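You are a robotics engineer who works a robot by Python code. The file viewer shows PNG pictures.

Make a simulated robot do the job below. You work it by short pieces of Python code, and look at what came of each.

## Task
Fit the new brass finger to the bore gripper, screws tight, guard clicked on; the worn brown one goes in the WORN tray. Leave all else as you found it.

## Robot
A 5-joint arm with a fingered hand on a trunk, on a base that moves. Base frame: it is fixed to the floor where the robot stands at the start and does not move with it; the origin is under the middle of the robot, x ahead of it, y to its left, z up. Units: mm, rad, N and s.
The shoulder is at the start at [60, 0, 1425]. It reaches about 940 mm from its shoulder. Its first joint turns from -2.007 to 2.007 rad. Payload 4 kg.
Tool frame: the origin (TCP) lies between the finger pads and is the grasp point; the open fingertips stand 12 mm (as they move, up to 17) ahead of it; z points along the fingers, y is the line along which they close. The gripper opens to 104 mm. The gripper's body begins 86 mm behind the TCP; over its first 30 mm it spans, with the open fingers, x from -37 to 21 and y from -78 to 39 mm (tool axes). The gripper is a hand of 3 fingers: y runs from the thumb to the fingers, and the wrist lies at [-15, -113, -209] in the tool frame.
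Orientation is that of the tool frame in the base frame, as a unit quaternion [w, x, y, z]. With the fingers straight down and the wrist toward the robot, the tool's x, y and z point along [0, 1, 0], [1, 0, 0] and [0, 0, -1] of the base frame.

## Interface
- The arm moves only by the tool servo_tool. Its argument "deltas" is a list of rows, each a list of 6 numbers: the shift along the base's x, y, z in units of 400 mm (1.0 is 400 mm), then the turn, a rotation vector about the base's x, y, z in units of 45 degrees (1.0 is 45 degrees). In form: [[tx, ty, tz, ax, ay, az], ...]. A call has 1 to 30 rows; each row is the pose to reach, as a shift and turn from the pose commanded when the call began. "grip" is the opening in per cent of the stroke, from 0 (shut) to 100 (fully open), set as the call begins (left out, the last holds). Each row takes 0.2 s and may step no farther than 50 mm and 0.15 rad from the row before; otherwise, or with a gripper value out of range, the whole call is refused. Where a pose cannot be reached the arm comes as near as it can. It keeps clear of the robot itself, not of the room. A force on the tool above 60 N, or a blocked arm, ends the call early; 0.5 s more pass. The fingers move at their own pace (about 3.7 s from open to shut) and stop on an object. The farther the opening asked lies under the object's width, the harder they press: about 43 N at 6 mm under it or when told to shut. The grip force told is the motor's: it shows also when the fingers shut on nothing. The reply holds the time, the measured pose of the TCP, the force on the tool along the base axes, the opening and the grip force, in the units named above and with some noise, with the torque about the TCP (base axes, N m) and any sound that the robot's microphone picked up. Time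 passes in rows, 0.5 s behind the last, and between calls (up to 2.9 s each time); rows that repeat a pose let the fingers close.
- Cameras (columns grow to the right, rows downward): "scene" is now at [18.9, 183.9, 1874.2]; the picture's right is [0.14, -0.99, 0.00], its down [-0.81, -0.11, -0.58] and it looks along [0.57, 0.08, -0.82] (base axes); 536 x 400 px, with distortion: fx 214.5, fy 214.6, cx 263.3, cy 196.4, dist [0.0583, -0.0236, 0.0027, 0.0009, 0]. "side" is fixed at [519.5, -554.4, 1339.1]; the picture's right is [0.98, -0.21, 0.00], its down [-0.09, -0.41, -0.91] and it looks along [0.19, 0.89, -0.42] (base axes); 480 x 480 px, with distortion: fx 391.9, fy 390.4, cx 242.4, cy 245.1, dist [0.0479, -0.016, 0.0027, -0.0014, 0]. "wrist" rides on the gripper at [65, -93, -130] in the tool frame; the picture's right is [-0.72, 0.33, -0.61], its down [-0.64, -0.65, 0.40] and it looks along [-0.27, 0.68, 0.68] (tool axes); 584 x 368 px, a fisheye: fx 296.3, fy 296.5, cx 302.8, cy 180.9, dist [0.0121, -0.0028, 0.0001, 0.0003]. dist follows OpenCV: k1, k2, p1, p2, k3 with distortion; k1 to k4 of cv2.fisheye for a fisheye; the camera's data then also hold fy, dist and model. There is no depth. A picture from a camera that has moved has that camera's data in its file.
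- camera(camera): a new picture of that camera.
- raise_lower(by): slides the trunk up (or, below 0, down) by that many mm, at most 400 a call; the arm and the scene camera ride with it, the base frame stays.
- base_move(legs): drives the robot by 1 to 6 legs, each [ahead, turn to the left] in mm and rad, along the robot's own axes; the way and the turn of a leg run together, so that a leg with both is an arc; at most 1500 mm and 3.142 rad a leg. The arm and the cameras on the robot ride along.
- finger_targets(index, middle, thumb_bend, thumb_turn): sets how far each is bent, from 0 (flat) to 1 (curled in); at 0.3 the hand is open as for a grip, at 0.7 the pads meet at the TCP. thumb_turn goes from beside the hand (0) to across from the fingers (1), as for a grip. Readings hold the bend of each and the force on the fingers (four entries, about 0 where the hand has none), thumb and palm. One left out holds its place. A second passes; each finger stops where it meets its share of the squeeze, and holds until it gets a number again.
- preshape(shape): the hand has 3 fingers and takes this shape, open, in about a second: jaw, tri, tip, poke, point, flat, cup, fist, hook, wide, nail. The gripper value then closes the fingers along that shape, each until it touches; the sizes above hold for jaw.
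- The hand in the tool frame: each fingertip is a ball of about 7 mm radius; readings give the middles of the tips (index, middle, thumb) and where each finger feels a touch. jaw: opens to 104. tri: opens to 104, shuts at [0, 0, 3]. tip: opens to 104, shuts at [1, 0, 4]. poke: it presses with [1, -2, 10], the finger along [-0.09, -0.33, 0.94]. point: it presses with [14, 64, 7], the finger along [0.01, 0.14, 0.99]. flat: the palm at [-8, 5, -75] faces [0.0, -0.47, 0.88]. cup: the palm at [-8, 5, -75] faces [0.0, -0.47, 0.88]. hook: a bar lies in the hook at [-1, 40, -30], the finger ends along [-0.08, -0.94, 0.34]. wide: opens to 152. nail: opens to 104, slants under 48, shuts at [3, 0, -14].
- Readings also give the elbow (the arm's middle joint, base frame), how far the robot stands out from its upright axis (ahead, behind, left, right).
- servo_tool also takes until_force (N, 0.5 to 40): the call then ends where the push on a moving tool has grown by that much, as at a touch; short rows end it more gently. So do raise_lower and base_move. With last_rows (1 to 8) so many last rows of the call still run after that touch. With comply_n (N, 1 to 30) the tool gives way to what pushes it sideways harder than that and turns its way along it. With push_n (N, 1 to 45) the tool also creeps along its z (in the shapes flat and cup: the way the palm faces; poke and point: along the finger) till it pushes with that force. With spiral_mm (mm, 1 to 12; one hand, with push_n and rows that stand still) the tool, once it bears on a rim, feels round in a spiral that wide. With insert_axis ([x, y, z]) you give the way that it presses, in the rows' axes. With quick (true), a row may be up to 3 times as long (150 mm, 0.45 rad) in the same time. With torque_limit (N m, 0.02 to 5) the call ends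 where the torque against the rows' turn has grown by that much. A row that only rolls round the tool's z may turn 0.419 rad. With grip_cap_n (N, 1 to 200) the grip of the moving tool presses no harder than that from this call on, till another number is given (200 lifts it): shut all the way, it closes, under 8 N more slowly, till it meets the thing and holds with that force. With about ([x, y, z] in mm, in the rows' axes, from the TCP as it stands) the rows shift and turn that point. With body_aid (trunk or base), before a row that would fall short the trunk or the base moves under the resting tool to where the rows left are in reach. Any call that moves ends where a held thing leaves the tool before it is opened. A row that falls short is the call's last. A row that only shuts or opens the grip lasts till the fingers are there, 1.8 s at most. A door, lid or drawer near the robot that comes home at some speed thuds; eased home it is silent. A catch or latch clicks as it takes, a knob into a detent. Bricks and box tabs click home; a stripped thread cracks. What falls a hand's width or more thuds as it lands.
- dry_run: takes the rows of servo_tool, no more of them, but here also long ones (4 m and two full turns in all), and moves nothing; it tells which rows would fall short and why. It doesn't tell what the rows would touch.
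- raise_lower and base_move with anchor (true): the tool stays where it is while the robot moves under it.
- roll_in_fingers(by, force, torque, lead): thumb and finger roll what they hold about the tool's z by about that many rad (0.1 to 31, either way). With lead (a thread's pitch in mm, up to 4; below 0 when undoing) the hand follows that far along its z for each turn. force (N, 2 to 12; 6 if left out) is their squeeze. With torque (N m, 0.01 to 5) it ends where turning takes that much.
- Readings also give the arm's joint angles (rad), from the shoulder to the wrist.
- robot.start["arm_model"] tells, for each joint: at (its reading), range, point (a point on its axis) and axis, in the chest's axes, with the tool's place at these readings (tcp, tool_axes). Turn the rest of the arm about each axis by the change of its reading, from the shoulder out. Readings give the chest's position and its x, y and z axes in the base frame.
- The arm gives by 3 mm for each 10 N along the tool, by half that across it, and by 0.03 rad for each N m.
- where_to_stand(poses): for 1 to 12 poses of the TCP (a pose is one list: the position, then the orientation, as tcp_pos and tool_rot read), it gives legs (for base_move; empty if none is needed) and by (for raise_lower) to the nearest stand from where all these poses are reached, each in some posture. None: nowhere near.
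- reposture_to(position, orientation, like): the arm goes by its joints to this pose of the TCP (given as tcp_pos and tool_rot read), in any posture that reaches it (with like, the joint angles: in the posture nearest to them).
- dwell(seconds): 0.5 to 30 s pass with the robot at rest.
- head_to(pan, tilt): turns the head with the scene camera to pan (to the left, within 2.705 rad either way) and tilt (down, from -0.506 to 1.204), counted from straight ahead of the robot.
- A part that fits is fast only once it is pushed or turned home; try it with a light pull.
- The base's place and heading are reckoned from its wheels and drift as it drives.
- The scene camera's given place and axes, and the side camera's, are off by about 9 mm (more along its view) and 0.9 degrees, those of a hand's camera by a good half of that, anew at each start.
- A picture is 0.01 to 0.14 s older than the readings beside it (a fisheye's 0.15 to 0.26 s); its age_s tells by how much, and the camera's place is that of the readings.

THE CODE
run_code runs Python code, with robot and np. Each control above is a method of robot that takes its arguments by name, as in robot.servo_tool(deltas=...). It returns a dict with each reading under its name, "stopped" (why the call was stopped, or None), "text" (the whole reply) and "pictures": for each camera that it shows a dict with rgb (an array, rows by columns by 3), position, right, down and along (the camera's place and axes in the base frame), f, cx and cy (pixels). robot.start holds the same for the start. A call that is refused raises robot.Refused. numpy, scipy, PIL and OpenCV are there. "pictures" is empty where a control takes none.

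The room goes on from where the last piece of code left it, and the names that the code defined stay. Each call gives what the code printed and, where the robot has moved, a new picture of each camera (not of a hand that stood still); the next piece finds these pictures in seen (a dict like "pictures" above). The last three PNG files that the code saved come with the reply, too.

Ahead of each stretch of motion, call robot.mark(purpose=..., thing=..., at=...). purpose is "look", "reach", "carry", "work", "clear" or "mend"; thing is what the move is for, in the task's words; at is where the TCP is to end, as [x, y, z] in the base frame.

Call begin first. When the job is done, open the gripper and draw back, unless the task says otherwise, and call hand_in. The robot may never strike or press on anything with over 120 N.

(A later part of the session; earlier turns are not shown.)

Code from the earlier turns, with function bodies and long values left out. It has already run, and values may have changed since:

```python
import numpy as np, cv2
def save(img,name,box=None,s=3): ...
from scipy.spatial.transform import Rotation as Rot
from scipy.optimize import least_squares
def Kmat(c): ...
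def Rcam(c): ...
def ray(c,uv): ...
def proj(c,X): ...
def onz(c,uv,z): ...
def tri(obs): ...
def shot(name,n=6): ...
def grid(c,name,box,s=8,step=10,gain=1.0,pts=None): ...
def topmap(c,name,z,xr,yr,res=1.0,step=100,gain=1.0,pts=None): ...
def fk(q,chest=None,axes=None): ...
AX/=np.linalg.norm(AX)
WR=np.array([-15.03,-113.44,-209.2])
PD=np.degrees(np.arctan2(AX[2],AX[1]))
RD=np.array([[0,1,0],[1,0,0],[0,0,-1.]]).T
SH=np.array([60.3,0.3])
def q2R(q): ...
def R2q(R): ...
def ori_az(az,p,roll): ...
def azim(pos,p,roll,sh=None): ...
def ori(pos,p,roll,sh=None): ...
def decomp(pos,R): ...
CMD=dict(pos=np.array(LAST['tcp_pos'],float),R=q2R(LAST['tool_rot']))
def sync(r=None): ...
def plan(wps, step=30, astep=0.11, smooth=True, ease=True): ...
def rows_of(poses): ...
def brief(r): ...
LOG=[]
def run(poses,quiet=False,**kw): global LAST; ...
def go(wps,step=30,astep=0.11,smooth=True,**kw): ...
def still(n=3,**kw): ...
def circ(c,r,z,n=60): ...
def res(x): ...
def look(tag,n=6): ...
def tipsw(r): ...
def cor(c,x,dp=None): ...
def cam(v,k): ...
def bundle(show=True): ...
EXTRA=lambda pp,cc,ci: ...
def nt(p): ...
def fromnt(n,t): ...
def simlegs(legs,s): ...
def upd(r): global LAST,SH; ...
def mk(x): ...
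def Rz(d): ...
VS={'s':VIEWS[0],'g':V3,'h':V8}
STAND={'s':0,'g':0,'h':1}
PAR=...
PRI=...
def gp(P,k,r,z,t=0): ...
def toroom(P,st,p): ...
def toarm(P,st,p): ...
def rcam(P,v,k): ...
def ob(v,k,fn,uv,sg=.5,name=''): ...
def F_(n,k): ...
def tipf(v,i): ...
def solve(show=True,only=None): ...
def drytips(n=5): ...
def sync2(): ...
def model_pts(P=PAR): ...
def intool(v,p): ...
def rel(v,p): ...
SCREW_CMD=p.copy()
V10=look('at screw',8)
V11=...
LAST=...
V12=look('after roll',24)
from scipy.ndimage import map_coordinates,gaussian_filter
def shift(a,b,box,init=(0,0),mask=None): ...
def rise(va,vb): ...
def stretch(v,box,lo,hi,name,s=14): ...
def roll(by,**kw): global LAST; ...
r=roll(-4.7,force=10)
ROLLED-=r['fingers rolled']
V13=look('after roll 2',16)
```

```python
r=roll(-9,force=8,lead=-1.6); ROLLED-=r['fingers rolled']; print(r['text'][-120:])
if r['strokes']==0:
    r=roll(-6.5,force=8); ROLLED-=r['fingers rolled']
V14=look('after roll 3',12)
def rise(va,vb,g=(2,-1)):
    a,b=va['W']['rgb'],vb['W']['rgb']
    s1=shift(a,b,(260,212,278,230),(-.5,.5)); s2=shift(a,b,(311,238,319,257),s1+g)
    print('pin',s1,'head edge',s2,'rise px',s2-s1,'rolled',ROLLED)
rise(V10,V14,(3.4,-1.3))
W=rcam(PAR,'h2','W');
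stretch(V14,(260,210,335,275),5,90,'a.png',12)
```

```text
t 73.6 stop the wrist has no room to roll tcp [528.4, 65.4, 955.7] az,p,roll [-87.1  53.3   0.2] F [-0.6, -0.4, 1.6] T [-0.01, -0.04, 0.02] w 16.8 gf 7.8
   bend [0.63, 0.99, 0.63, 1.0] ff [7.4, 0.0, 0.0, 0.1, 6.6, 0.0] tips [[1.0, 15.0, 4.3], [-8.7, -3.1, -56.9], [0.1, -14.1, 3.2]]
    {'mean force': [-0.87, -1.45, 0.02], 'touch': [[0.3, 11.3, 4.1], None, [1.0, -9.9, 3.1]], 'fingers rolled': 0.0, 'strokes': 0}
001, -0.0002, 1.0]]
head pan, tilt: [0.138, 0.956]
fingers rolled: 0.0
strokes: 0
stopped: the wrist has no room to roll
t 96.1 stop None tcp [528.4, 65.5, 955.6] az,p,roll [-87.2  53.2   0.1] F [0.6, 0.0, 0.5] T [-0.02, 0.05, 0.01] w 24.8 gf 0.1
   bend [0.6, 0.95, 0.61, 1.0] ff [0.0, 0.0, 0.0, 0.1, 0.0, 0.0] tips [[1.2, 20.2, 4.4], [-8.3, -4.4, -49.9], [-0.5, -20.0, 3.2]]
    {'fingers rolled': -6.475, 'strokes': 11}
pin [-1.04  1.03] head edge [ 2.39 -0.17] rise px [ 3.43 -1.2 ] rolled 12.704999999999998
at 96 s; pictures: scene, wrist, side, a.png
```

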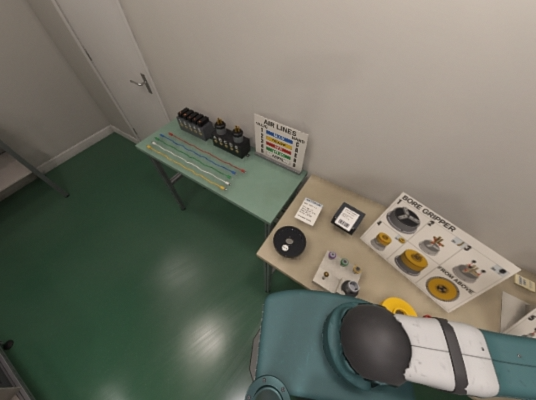

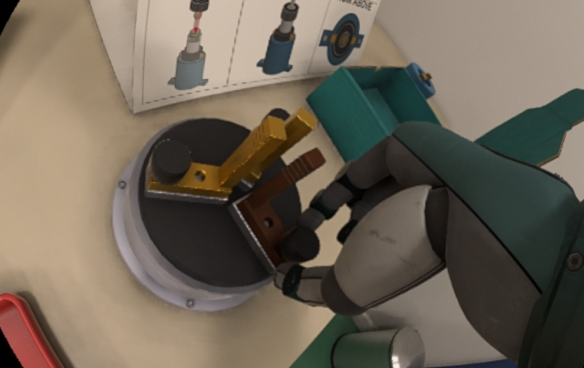

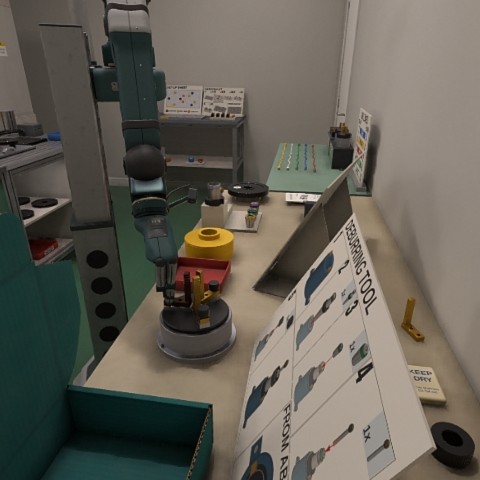

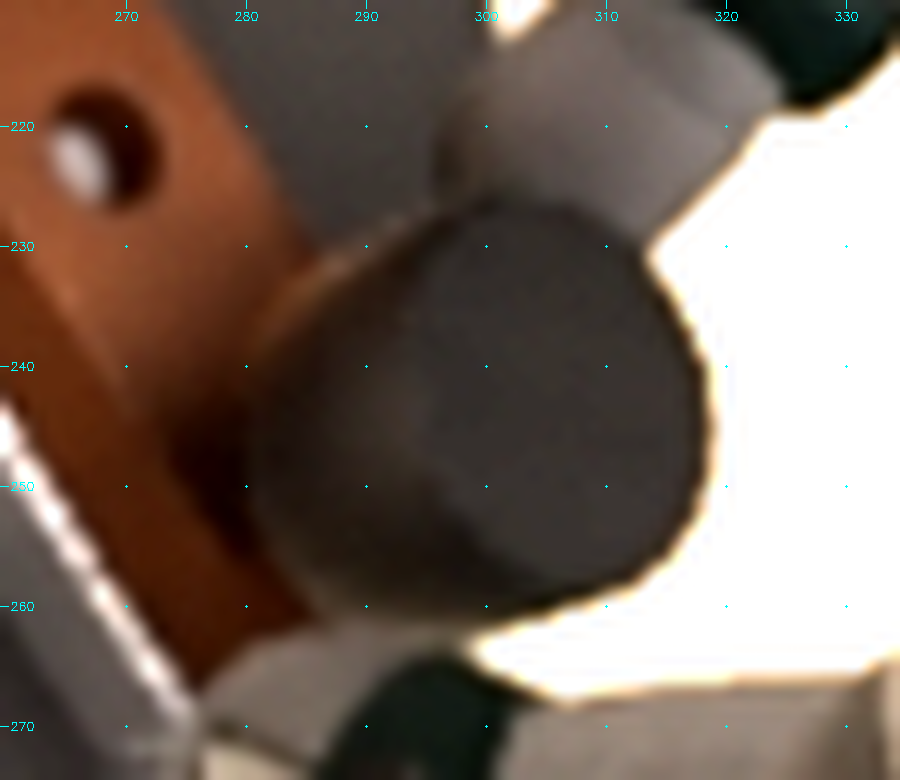

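```python
sync2(); print(CMD['pos'],SCREW_CMD)
def pulltest(dz=3,lim=3):
    r=still(4,grip=10,grip_cap_n=8,quiet=True)
    p=CMD['pos'].copy()
    r=run([(p+[0,0,z],CMD['R'].copy()) for z in np.linspace(dz/3,dz,3)],until_force=lim)
    if r['stopped']: 
        sync2(); CMD['R']=ori(CMD['pos'],PD,0)
    return r
r=pulltest(); print(CMD['pos'])
V15=look('pull',8); rise(V10,V15,(3.4,-1.3))
```

```text
[528.8   66.67 955.83] [529.4  68.8 955.5]
t 98.6 stop stopped in row 3: the force on the tool changed by as much as was asked; the commanded pose now lies on the row's line, as far along as the tool got tcp [528.2, 65.0, 955.5] az,p,roll [-87.2  53.3   0.2] F [-1.5, -0.1, 0.2] T [-0.02, 0.01, -0.02] w 17.8 gf 7.8
   bend [0.63, 1.0, 0.63, 1.0] ff [6.4, 0.0, 0.0, 0.0, 6.6, 0.0] tips [[1.2, 15.1, 3.9], [-8.4, -3.1, -58.9], [0.0, -16.4, 1.7]]
    {'touch': [[0.8, 10.2, 3.9], None, [2.1, -10.2, 3.5]], "joints allow a turn about the tool's z of": [0.0, 0.0], 'stopped in row 3': "the force on the tool changed by as much as was asked; the commanded pose now lies on the row's line, as far along as the tool got"}
[528.7   66.69 954.9 ]
pin [-1.69  1.41] head edge [1.9  0.41] rise px [ 3.59 -1.  ] rolled 12.704999999999998
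at 99 s; pictures: scene, wrist, side
```

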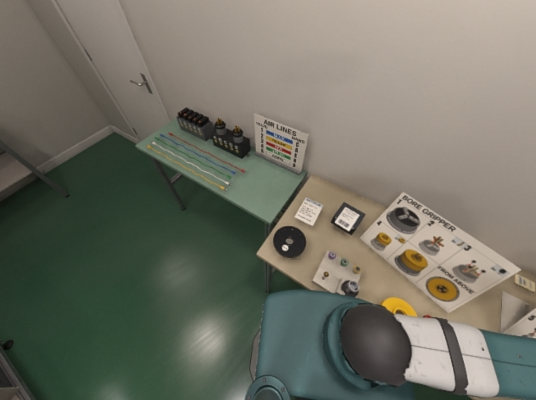

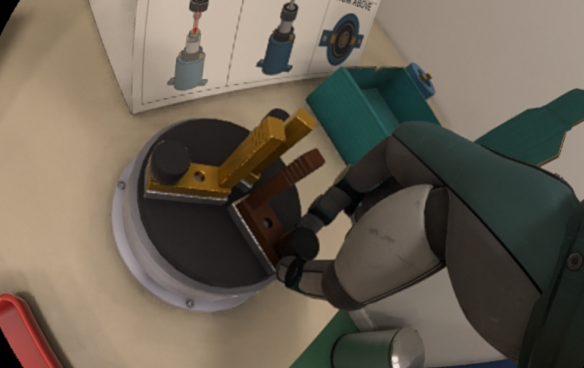

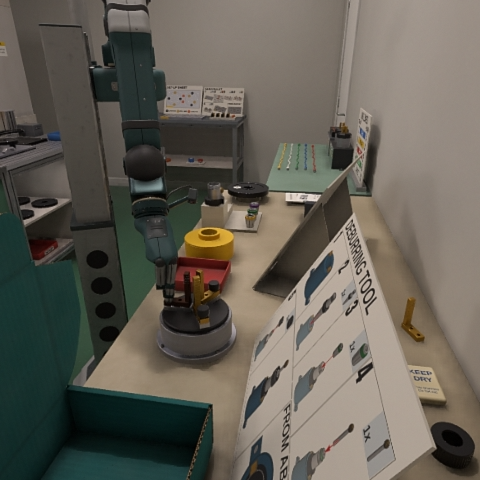

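```python
r=roll(-6.5,force=8); ROLLED-=r['fingers rolled']
V16=look('after roll 4',12); rise(V10,V16,(5,-1.7))
stretch(V16,(260,210,335,275),5,90,'a.png',12)
```

```text
t 121.1 stop None tcp [528.8, 65.3, 955.7] az,p,roll [-87.1  53.3   0.3] F [-0.4, -0.8, 0.6] T [0.01, 0.02, -0.01] w 28.3 gf 0.0
   bend [0.6, 0.96, 0.58, 1.0] ff [0.0, 0.0, 0.1, 0.1, 0.0, 0.0] tips [[1.2, 20.1, 4.3], [-8.6, -3.7, -52.1], [-0.2, -20.8, 2.0]]
    {'fingers rolled': -6.545, 'strokes': 11}
pin [-0.98  1.06] head edge [4.25 0.62] rise px [ 5.23 -0.44] rolled 19.25
at 121 s; pictures: scene, wrist, side, a.png
```

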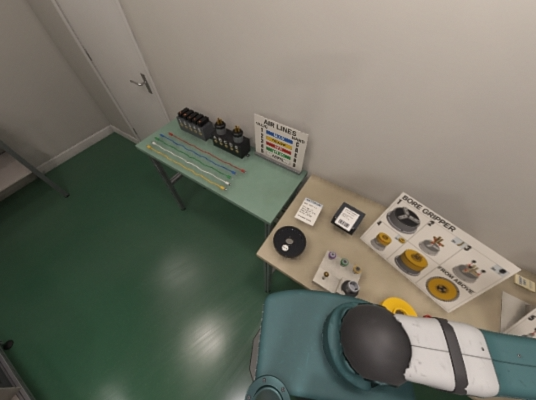

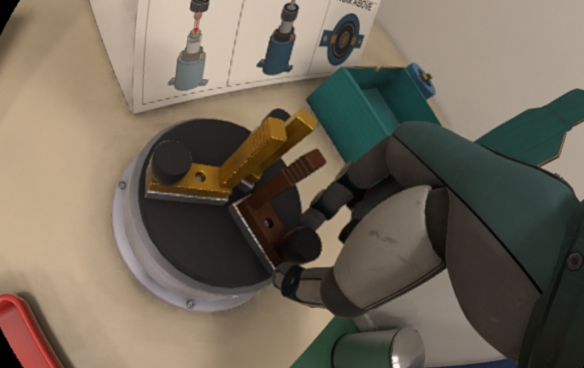

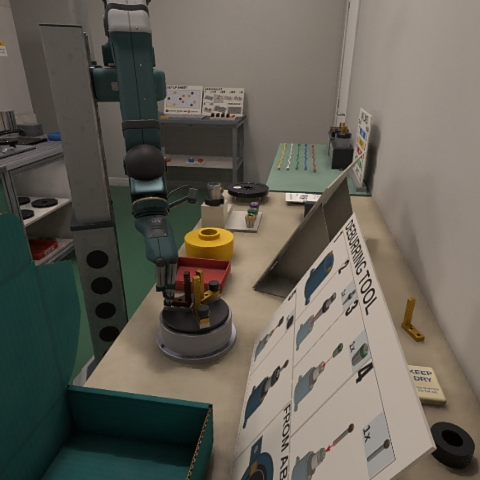

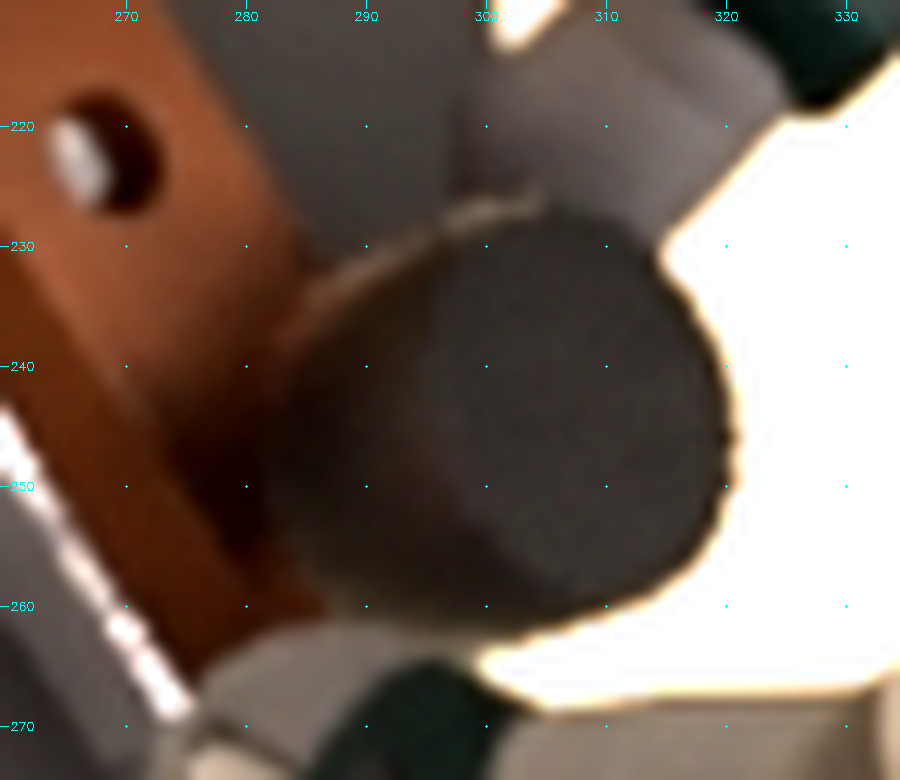

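```python
sync2(); p=CMD['pos']+[0,0.7,3.0]
r=run([(p,ori(p,PD,0))],quiet=True)
r=pulltest(3,3); print(CMD['pos'])
V17=look('pull2',8)
a,b=V10['W']['rgb'],V17['W']['rgb']; s1=shift(a,b,(260,212,278,230),(-6,4)); s2=shift(a,b,(311,238,319,250),(1,0)); print(s1,s2,s2-s1)
stretch(V17,(250,205,335,280),5,90,'a.png',12)
grid(V17['D'],'b.png',(150,265,215,325),12,gain=1.8)
```

```text
t 124.4 stop None tcp [528.8, 67.1, 960.9] az,p,roll [-87.1  53.3   0.3] F [-0.8, 0.0, 0.0] T [0.0, -0.01, 0.03] w 18.1 gf 8.0
   bend [0.63, 1.0, 0.63, 1.0] ff [7.0, 0.0, 0.1, 0.0, 7.0, 0.0] tips [[0.3, 15.1, 4.1], [-8.0, -2.3, -58.7], [-0.4, -15.1, 3.1]]
    {'touch': [[-1.0, 11.4, 3.9], None, [-0.1, -9.6, 3.2]], "joints allow a turn about the tool's z of": [0.0, 0.0]}
[528.74  67.3  961.07]
[-4.72  2.99] [2.13 0.89] [ 6.85 -2.1 ]
at 124 s; pictures: scene, wrist, side, a.png, b.png
```

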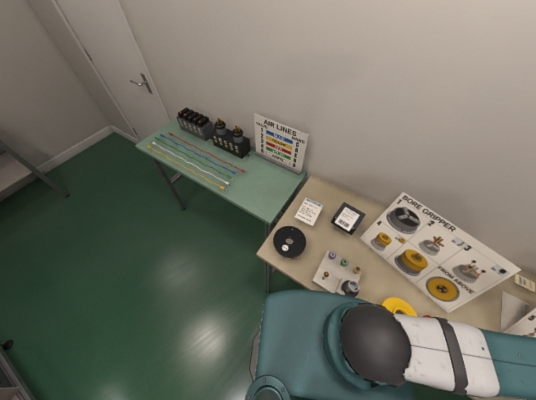

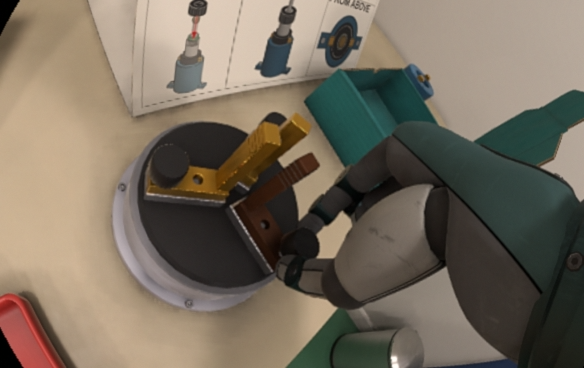

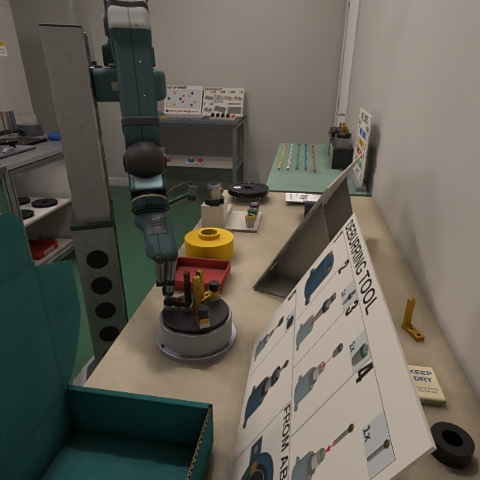

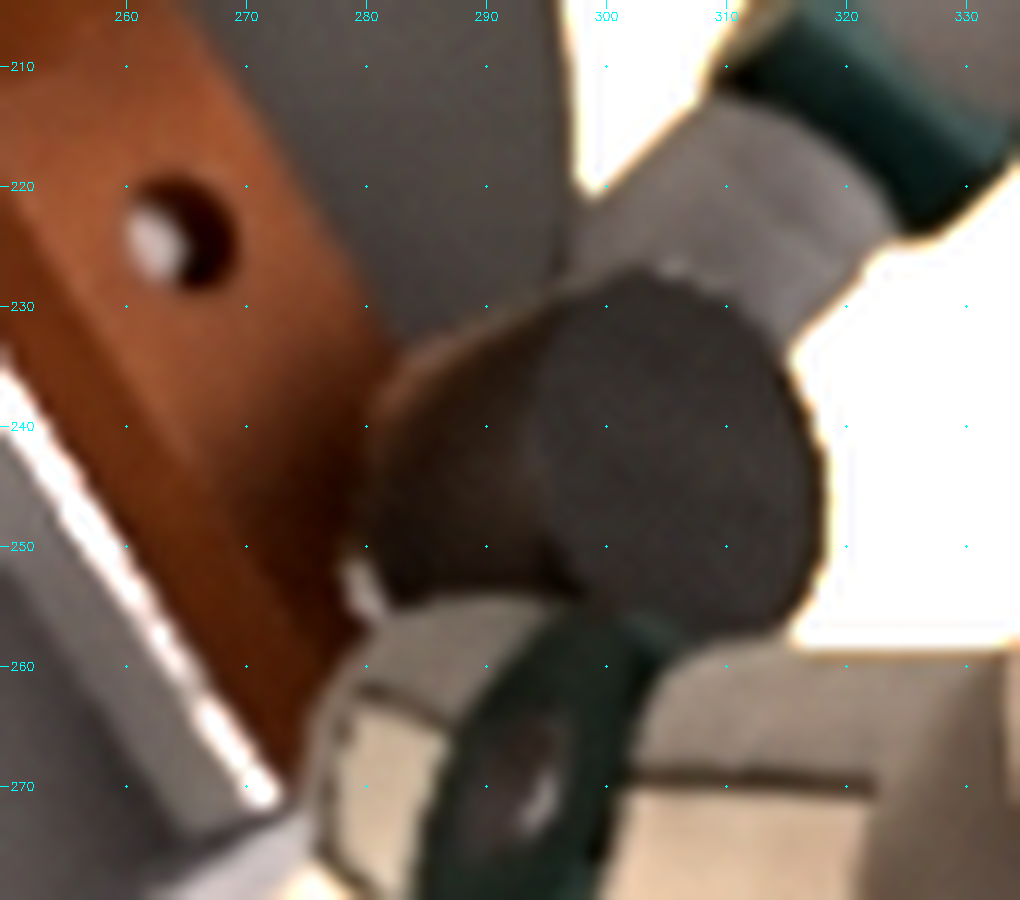

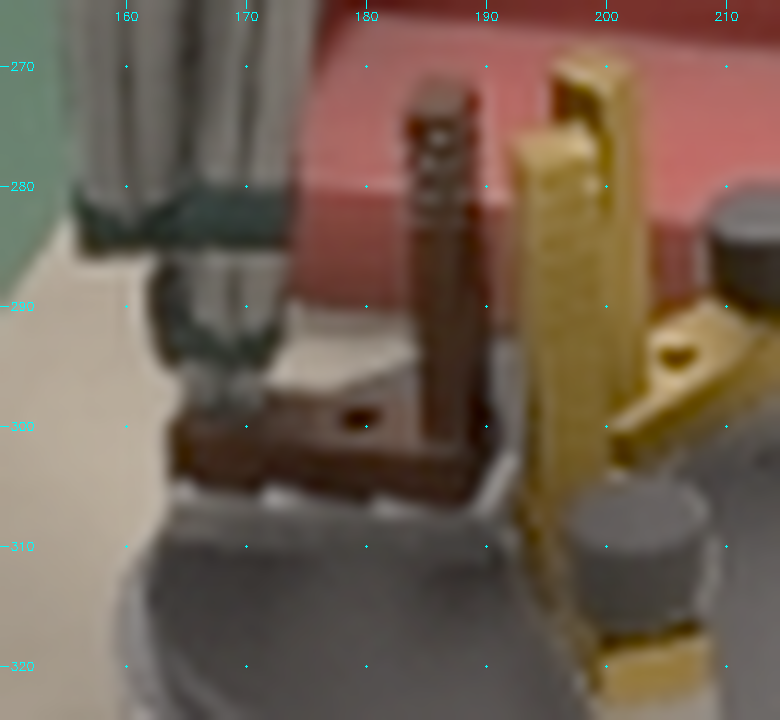

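```python
from scipy.optimize import brentq
SCREW_FREE=dict(r=LAST,cmd=CMD['pos'].copy())
CP=np.array([0.3,0,3.5])   # contact point in the tool frame
def Rside(g,phi,tilt=0): return Rz(g)@Rot.from_euler('y',tilt,degrees=True).as_matrix()@RD@Rot.from_euler('y',phi,degrees=True).as_matrix()
def side(pc,g,sh=None,tilt=0):
    sh=SH if sh is None else sh
    def f(phi):
        R=Rside(g,phi,tilt); w=np.array(pc)+R@(WR-CP); a=R@AX; d=w[:2]-sh
        return np.arctan2(d[0]*a[1]-d[1]*a[0],d@a[:2])
    phi=brentq(f,-70,70); R=Rside(g,phi,tilt); return np.array(pc)-R@CP,R,phi
def wp(pc,g,tilt=0):
    p,R,phi=side(pc,g,tilt=tilt); _,pi,ro=decomp(p,R); return (p,pi,ro)
PSI=PAR['G'][2]-PAR['st1'][2]; U=np.array([np.cos(np.radians(PSI)),np.sin(np.radians(PSI)),0])
SC1=np.array([528.9,67.0,0]); POST=SC1-U*(PAR['screw'][0]-PAR['post'][0]); print(POST,toarm(PAR,1,gp(PAR,0,*PAR['post'])))
GAM=PSI+90-360
pc=POST+U*1.0+[0,0,1012]
print(side(pc,GAM),wp(pc,GAM))
robot.mark(purpose='clear',thing='screw of the worn finger',at=[529,67,985])
p=CMD['pos']+[0,0,-2.2]
r=run([(p,CMD['R'].copy())]*2,quiet=True)
r=still(3,grip=28,quiet=True)
robot.mark(purpose='reach',thing='worn brown finger',at=[float(POST[0]),float(POST[1]),975])
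pl=plan([(p+[0,0,35],PD,0),wp(pc,GAM)],step=16,astep=.09)
print(robot.dry_run(deltas=rows_of(pl))['text'])
r=run(pl+pl[-1:])
V18=look('over worn post',10)
def addview(n,v,st):
    VS[n]=v; STAND[n]=st; PAR['dv'+n]=np.zeros(3); PRI['dv'+n]=(0,1.3)
addview('w1',V18,1)
W=rcam(PAR,'w1','W')
grid(W,'a.png',(170,140,360,340),6,gain=1.7,pts=proj(W,np.r_[model_pts(),toroom(PAR,1,tipsw(r))]))
D=rcam(PAR,'w1','D')
grid(D,'b.png',(135,220,235,330),9,gain=1.7,pts=proj(D,toroom(PAR,1,tipsw(r))))
```

```text
[562.49  54.22   0.  ] [563.69  55.12 999.16]
(array([ 560.14,   55.11, 1015.17]), array([[ 0.88, -0.36,  0.33],
       [-0.33, -0.93, -0.12],
       [ 0.35,  0.  , -0.94]]), 20.530382656686406) (array([ 560.14,   55.11, 1015.17]), np.float64(48.41330017661422), np.float64(31.89508971417759))
every row is in reach
fingertips at the last pose, as now bent (base frame): [[553.0, 34.0, 1011.0], [538.0, 68.0, 1057.0], [569.0, 76.0, 1012.0]]
t 128.8 stop None tcp [560.1, 55.2, 1014.1] az,p,roll [-85.9  48.6  31.9] F [0.1, 1.4, -1.2] T [0.0, 0.02, -0.01] w 28.3 gf 0.1
   bend [0.58, 0.93, 0.59, 1.0] ff [0.1, 0.0, 0.0, 0.1, 0.0, 0.0] tips [[0.9, 22.5, 3.9], [-8.9, -3.9, -46.7], [0.1, -22.7, 2.6]]
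    {"joints allow a turn about the tool's z of": [0.0, 0.0]}
at 129 s; pictures: scene, wrist, side, a.png, b.png
```

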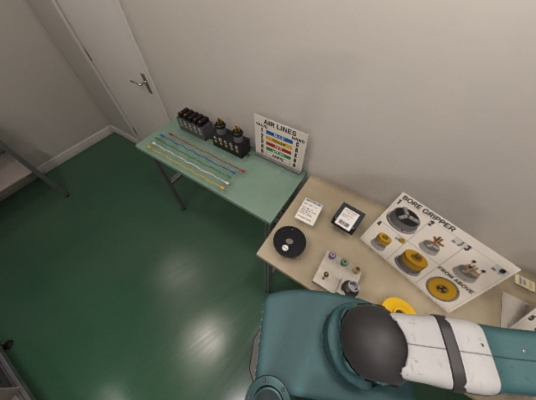

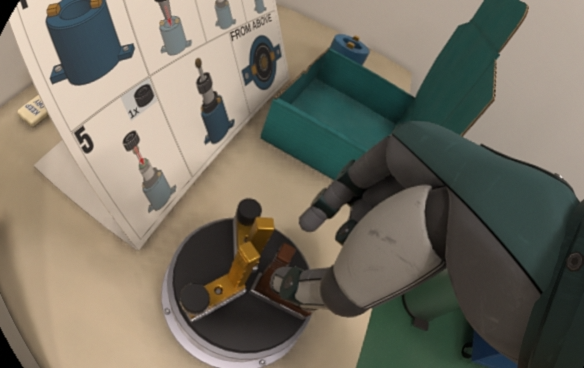

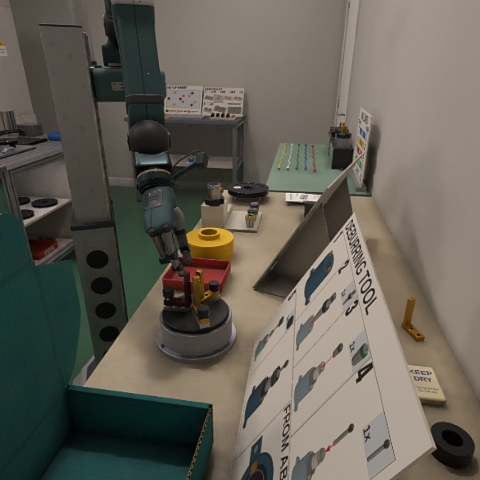

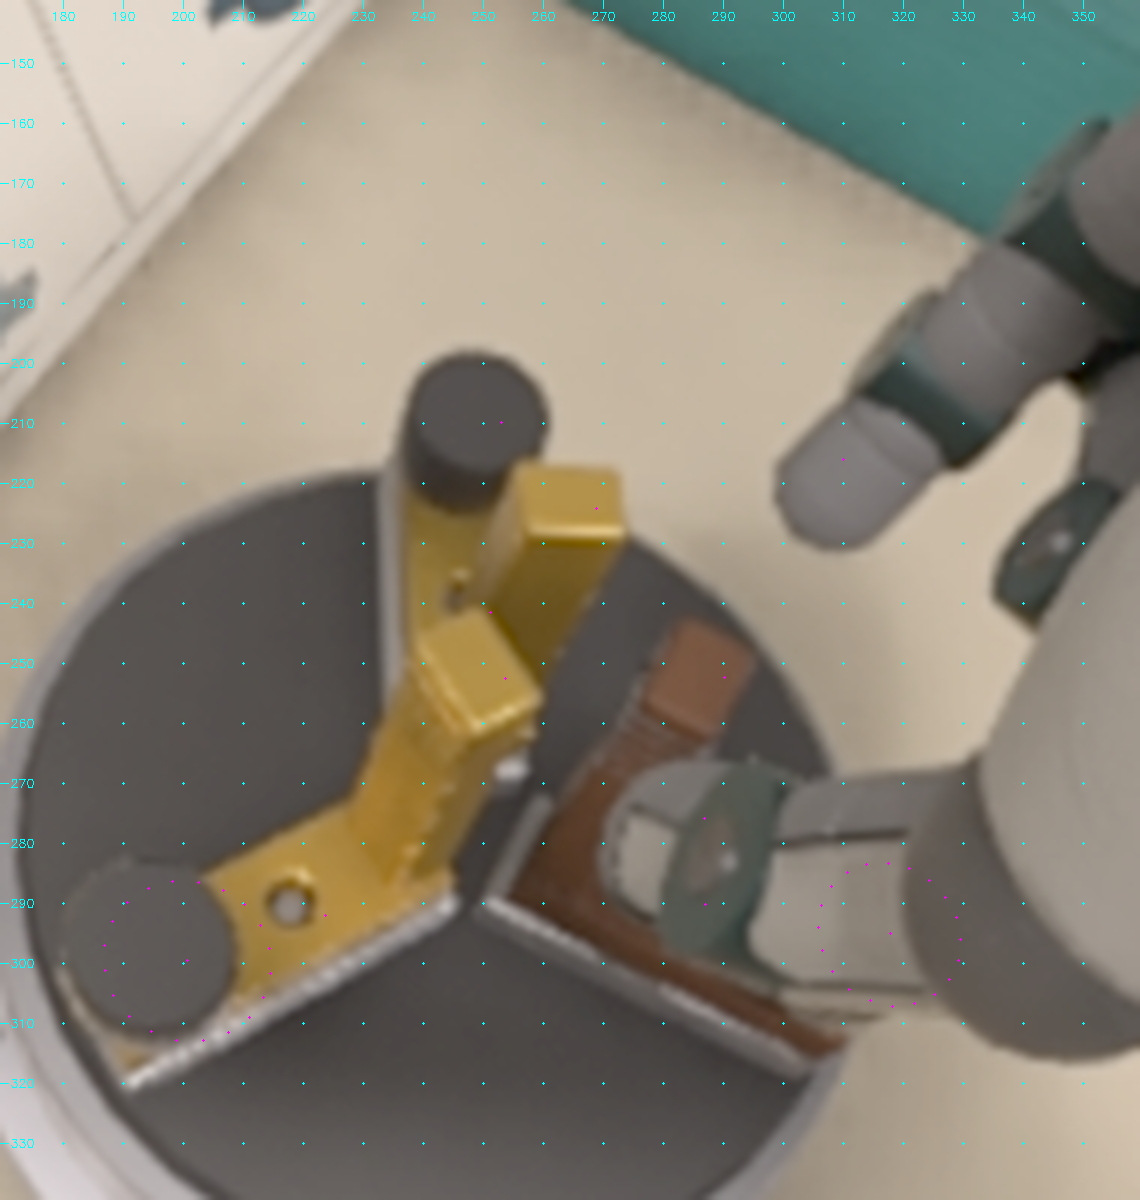

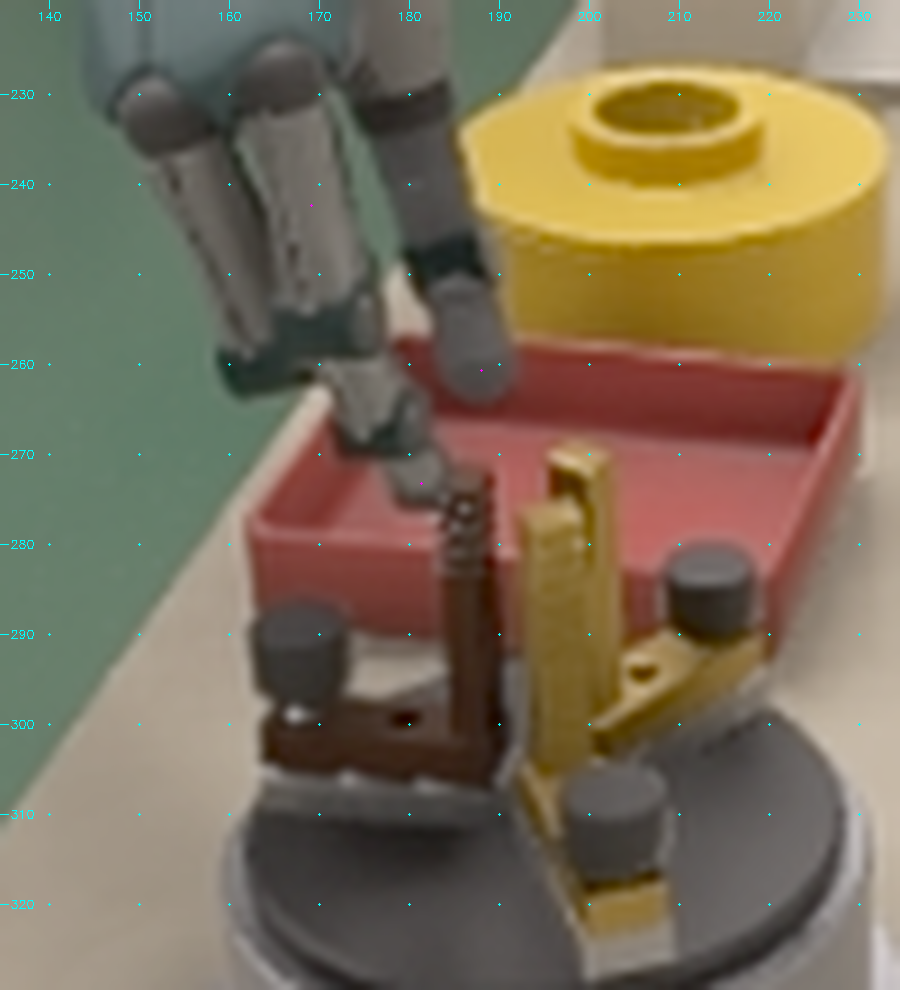

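```python
for j,uv in enumerate([(285.8,252.3),(249.3,251.8),(264.6,222.8)]): ob('w1','W',F_('post',j),uv,.5 if j else 1,'post%d'%j)
for j,uv in [(1,(194.3,297)),(2,(249.4,208.7))]: ob('w1','W',F_('screw',j),uv,.5,'scr%d'%j)
for j,uv in [(1,(217.8,289.6)),(2,(246.3,239))]: ob('w1','W',F_('pin',j),uv,.4 if j==1 else 1,'pin%d'%j)
for v,k,i,uv,sg in [('w1','W',0,(309.3,220.8),1),('w1','W',2,(282.8,279.5),2.5),('w1','D',0,(181,272.6),.7),('w1','D',2,(187.6,260.4),.7)]: ob(v,k,tipf(v,i),uv,sg,'tip%d'%i)
addview('k',V11,1)
ob('k','W',F_('screw',0),(303,244.3),.5,'scr0'); ob('k','W',F_('pin',0),(268.7,222.4),.4,'pin0')
# the visible pads lie off the told centres; let them float more
PRI['tipoff']=(0,[.5,2,2]);PRI['thoff']=(0,[.7,2,2])
s=solve()
print('screw in tool at grip (touch says 0.4,0)',intool('k',gp(PAR,0,*PAR['screw'])))
print('post rel',rel('w1',gp(PAR,0,*PAR['post'])),'contact rel',CMD['R']@CP)
```

```text
tip0 g W [-1.44  2.02]
tip1 g W [-1.76  1.13]
tip0 g D [-1.06  1.52]
tip0 h W [ 1.56 -1.44]
brown g W [0.03 1.05]
tip0 h2 W [-1.08 -2.84]
post1 w1 W [-0.57 -0.94]
scr1 w1 W [1.9  0.65]
pin1 w1 W [1.71 0.84]
tip0 w1 W [ 0.99 -4.45]
tip0 w1 D [-1.42  0.03]
W [ 0.96 -4.88 -0.78 -0.07 -0.07  0.06]
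D [ 0.31  0.9   8.48  0.25 -0.08 -0.55]
S [-0.88 -0.14 -3.86  0.23 -0.29  0.19]
st1 [-11.51  14.28   0.47]
G [565.09  63.36 159.54]
post [ 13.36 999.44]
screw [ 49.43 958.88]
pin [ 28.83 942.35]
gtop [ 66.35 965.58]
collar [ 28.89 980.64]
tipoff [-0.05  0.34 -1.09]
thoff [ 0.47 -0.28  0.03]
p_cardc [708.2  211.67 865.1 ]
p_cardt [ 828.39  123.2  1125.52]
p_debt [ 812.62  -15.75 1124.92]
p_debr [ 669.73 -409.01 1125.73]
p_new [974.72  17.24 926.27]
dvs [0.19 0.2  2.31]
dvg [-1.24  0.85 -1.02]
dvh [ 0.7   0.53 -0.38]
dvh2 [ 0.13 -1.45  1.09]
dvw1 [-2.15 -0.02  0.29]
dvk [ 0.36  0.57 -0.41]
screw in tool at grip (touch says 0.4,0) [ 1.59 -0.82 -4.48]
post rel [  6.05  -1.43 -14.95] contact rel [ 1.41 -0.54 -3.17]
at 129 s; pictures: none, as the robot has not moved
```

```python
pc=POST-U*1.6
r=go([wp(pc+[0,0,1004],GAM),wp(pc+[0,0,972],GAM)],step=6,smooth=False,until_force=3,grip=24)
V19=look('at worn post',10); addview('w2',V19,1)
W=rcam(PAR,'w2','W')
grid(W,'a.png',(200,170,370,350),6,gain=1.7,pts=proj(W,np.r_[model_pts(),toroom(PAR,1,tipsw(r))]))
D=rcam(PAR,'w2','D')
grid(D,'b.png',(150,250,225,325),12,gain=1.7,pts=proj(D,toroom(PAR,1,tipsw(r))))
```

```text
t 131.0 stop None tcp [562.1, 55.9, 973.7] az,p,roll [-85.7  48.5  31.9] F [0.5, 0.0, 0.1] T [0.0, 0.01, 0.0] w 22.0 gf 0.1
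   bend [0.59, 0.93, 0.62, 1.0] ff [0.1, 0.0, 0.0, 0.1, 0.1, 0.0] tips [[1.7, 19.3, 4.3], [-8.9, -3.9, -46.7], [-0.2, -19.4, 3.5]]
    {"joints allow a turn about the tool's z of": [0.0, 0.0]}
at 131 s; pictures: scene, wrist, side, a.png, b.png
```

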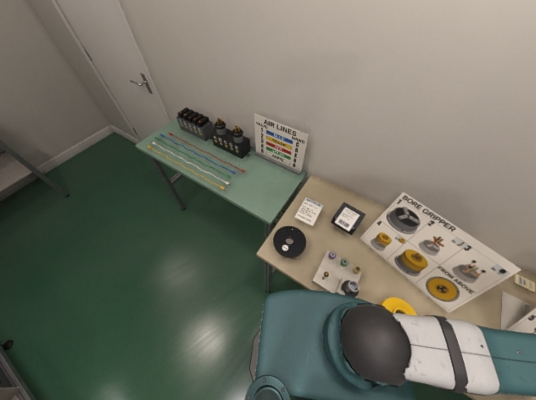

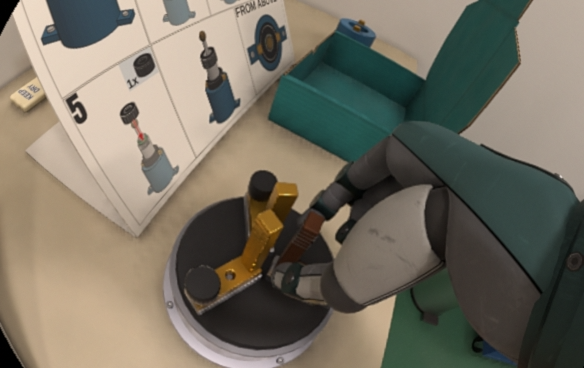

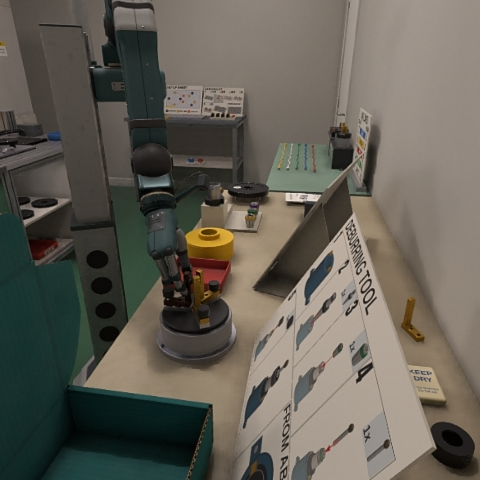

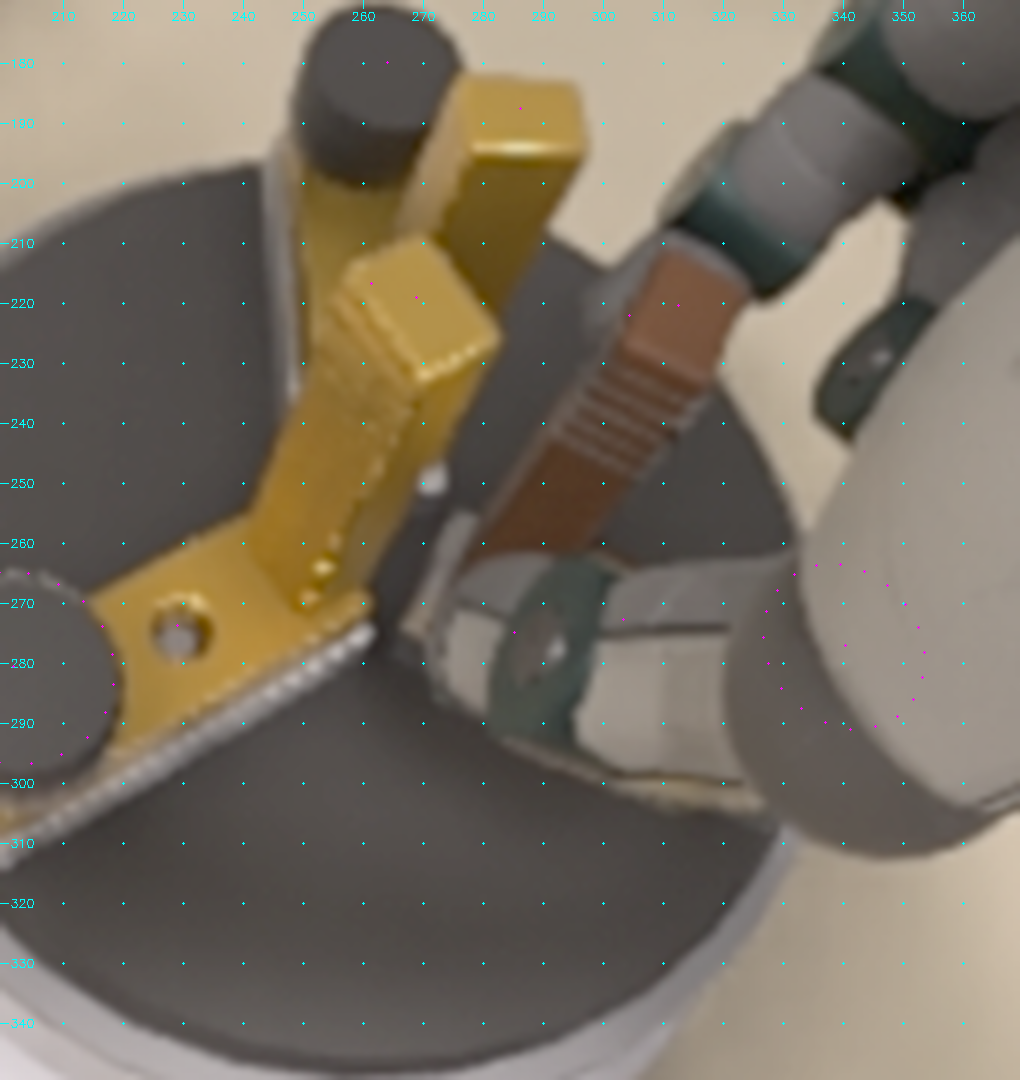

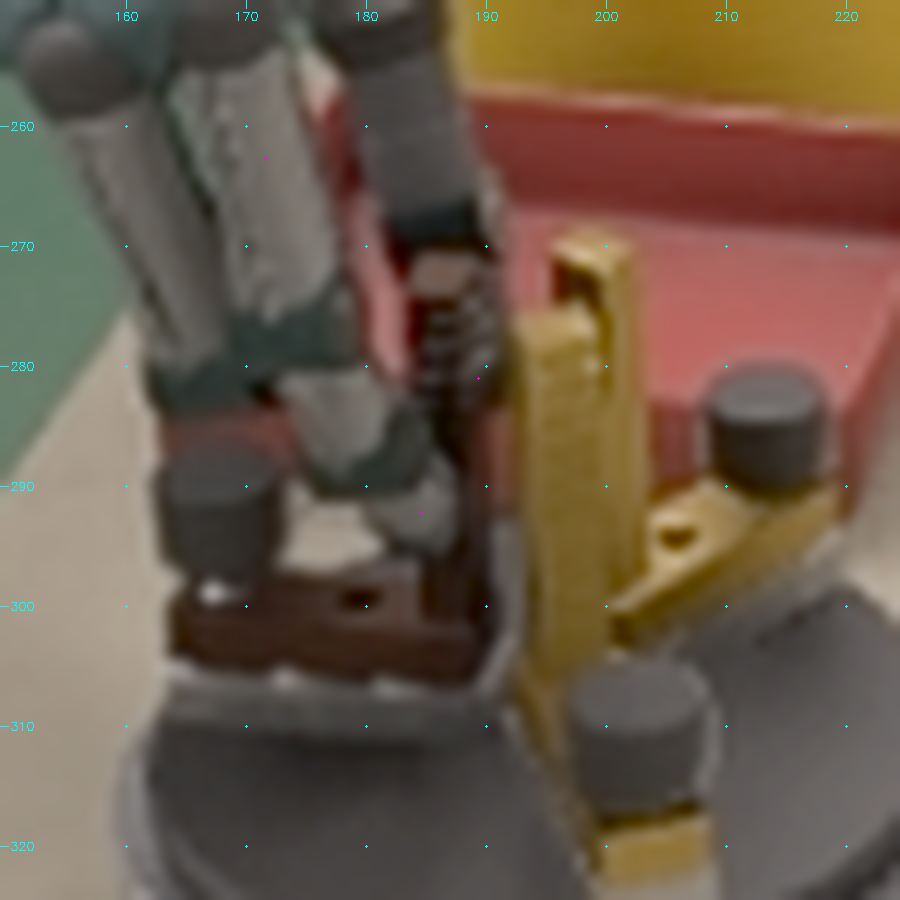

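```python
r=still(7,grip=0,grip_cap_n=20)
V20=look('grip worn',10); addview('w3',V20,1); WORN_GRASP=dict(r=r,cmd=(CMD['pos'].copy(),CMD['R'].copy()))
grid(V20['W'],'a.png',(200,170,370,350),6,gain=1.7)
grid(V20['D'],'b.png',(150,250,225,325),12,gain=1.7)
```

```text
t 133.4 stop None tcp [562.4, 55.5, 973.3] az,p,roll [-85.7  48.5  32. ] F [0.5, -0.3, 0.4] T [-0.03, -0.03, 0.03] w 4.4 gf 20.1
   bend [0.67, 1.0, 0.68, 1.0] ff [19.9, 0.0, 0.1, 0.1, 19.7, 0.0] tips [[1.5, 9.7, 4.1], [-8.5, -2.3, -58.8], [0.1, -10.5, 2.7]]
    {'mean force': [0.34, -0.3, 0.2], 'touch': [[1.0, 6.4, 4.2], None, [-0.2, -5.9, 2.9]], "joints allow a turn about the tool's z of": [0.0, 0.0]}
at 133 s; pictures: scene, wrist, side, a.png, b.png
```

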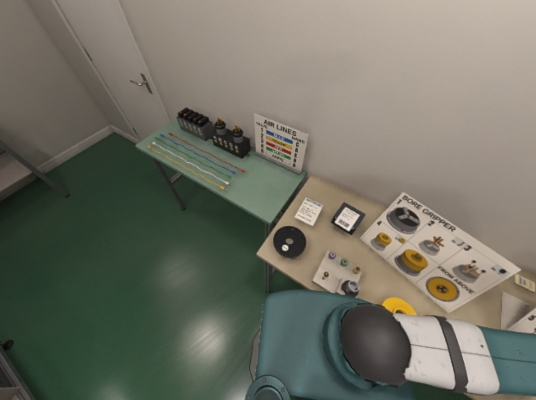

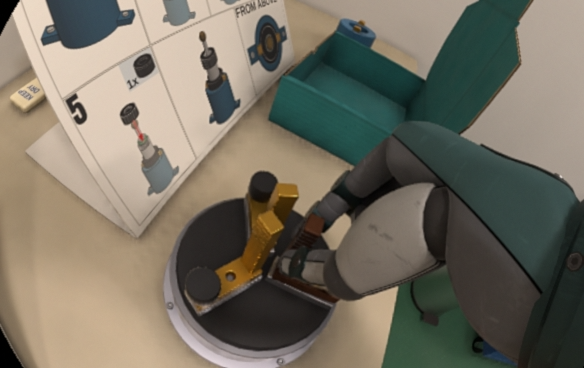

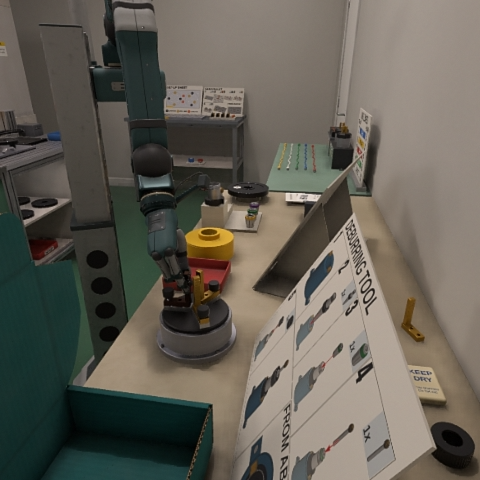

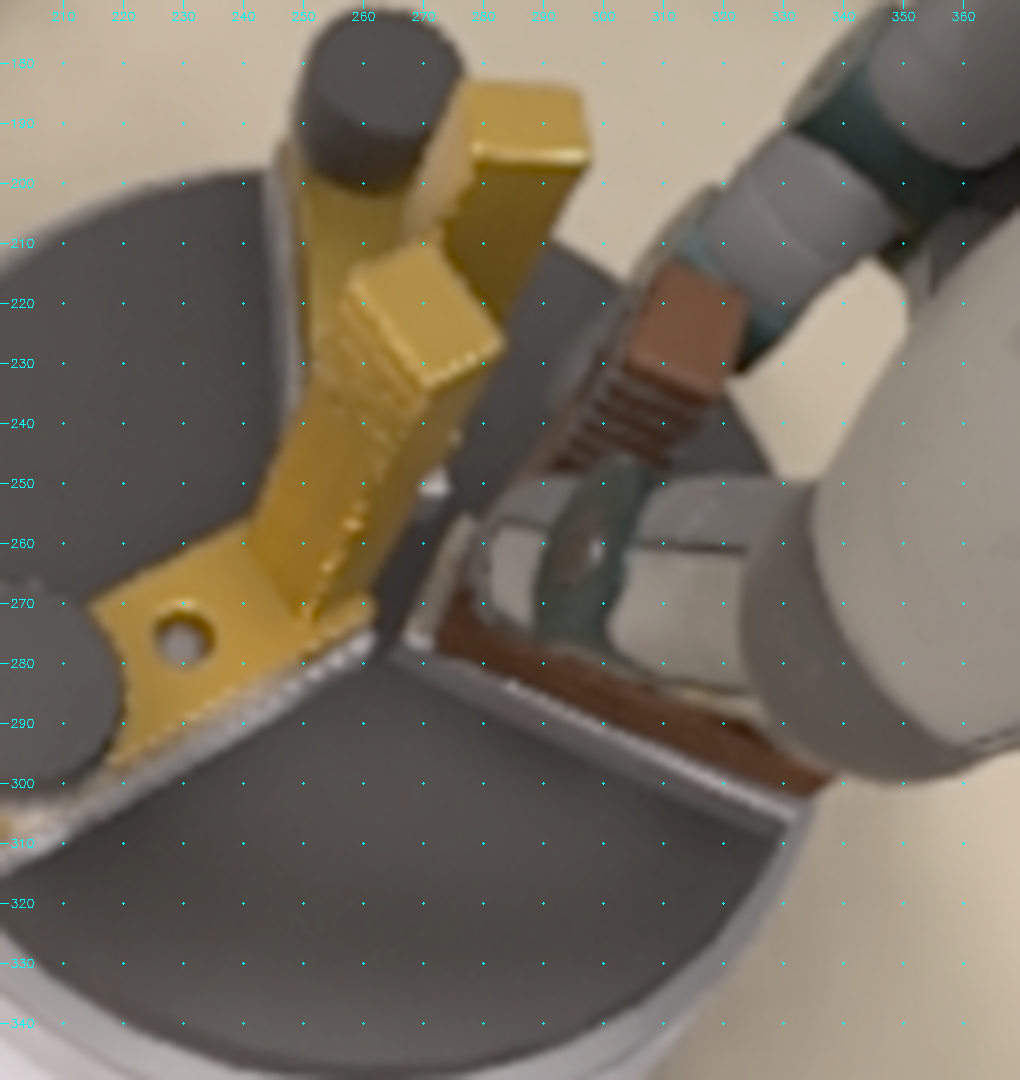

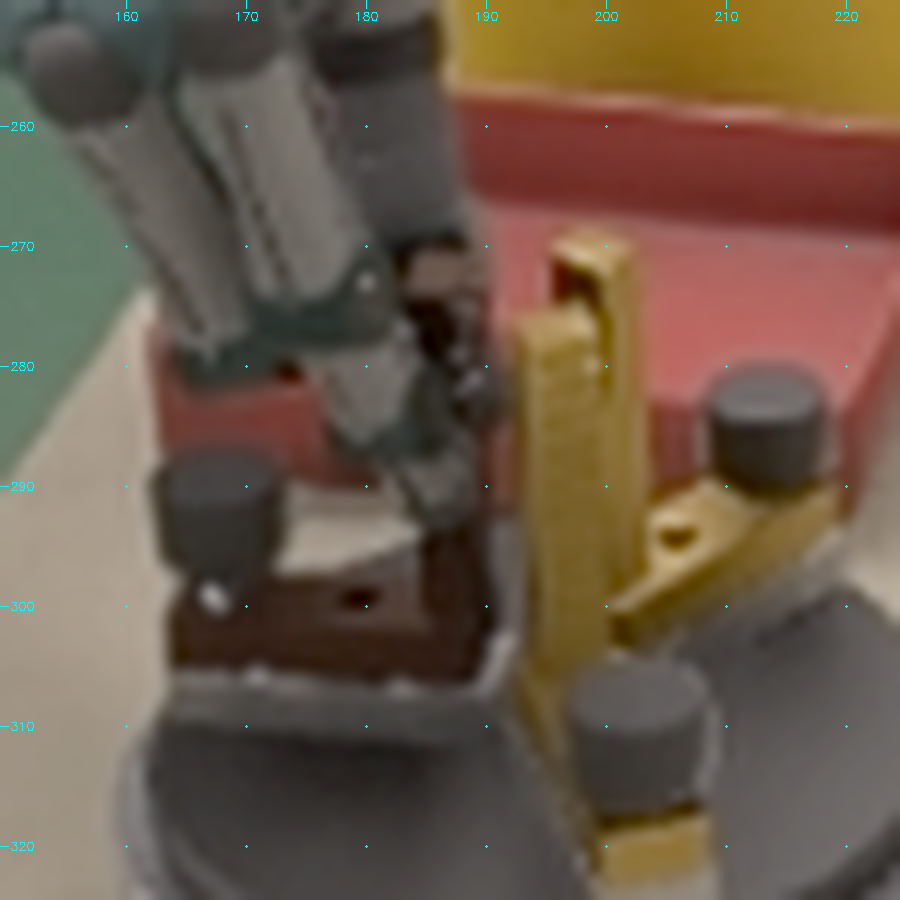

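```python
robot.mark(purpose='carry',thing='worn brown finger',at=[605,262,905])
p=CMD['pos'].copy(); R=CMD['R'].copy()
r=run([(p+[0,0,z]+U*max(0,z-8)*.15,R) for z in (1,3,6,9,13,18,18)],until_force=7)
V21=look('worn lifted',10); addview('w4',V21,1)
grid(V21['W'],'a.png',(200,170,370,350),6,gain=1.7)
grid(V21['D'],'b.png',(150,240,225,325),12,gain=1.7)
Wg=rcam(PAR,'g','W'); 
print([toarm(PAR,1,onz(Wg,u,892)) for u in [(17,81),(127,63),(157,141),(34,183)]])
print([toarm(PAR,1,onz(rcam(PAR,'s','D'),u,892)) for u in [(178,256.5),(230.5,260.5),(162,278)]])
```

```text
t 135.1 stop None tcp [562.3, 54.6, 992.2] az,p,roll [-85.7  48.5  31.9] F [0.3, 0.4, -2.1] T [-0.02, -0.07, -0.02] w 4.5 gf 20.1
   bend [0.66, 1.0, 0.68, 1.0] ff [19.9, 0.0, 0.1, 0.1, 19.8, 0.0] tips [[1.5, 9.7, 4.1], [-8.5, -2.3, -58.8], [0.1, -10.5, 2.7]]
    {'touch': [[0.9, 6.7, 3.9], None, [0.0, -5.4, 2.9]], "joints allow a turn about the tool's z of": [0.0, 0.0]}
[array([562.54, 345.48, 892.  ]), array([687.37, 293.12, 892.  ]), array([644.94, 187.35, 892.  ]), array([517.36, 233.31, 892.  ])]
[array([562.5 , 340.19, 892.  ]), array([688.06, 291.76, 892.  ]), array([519.76, 236.94, 892.  ])]
at 135 s; pictures: scene, wrist, side, a.png, b.png
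```

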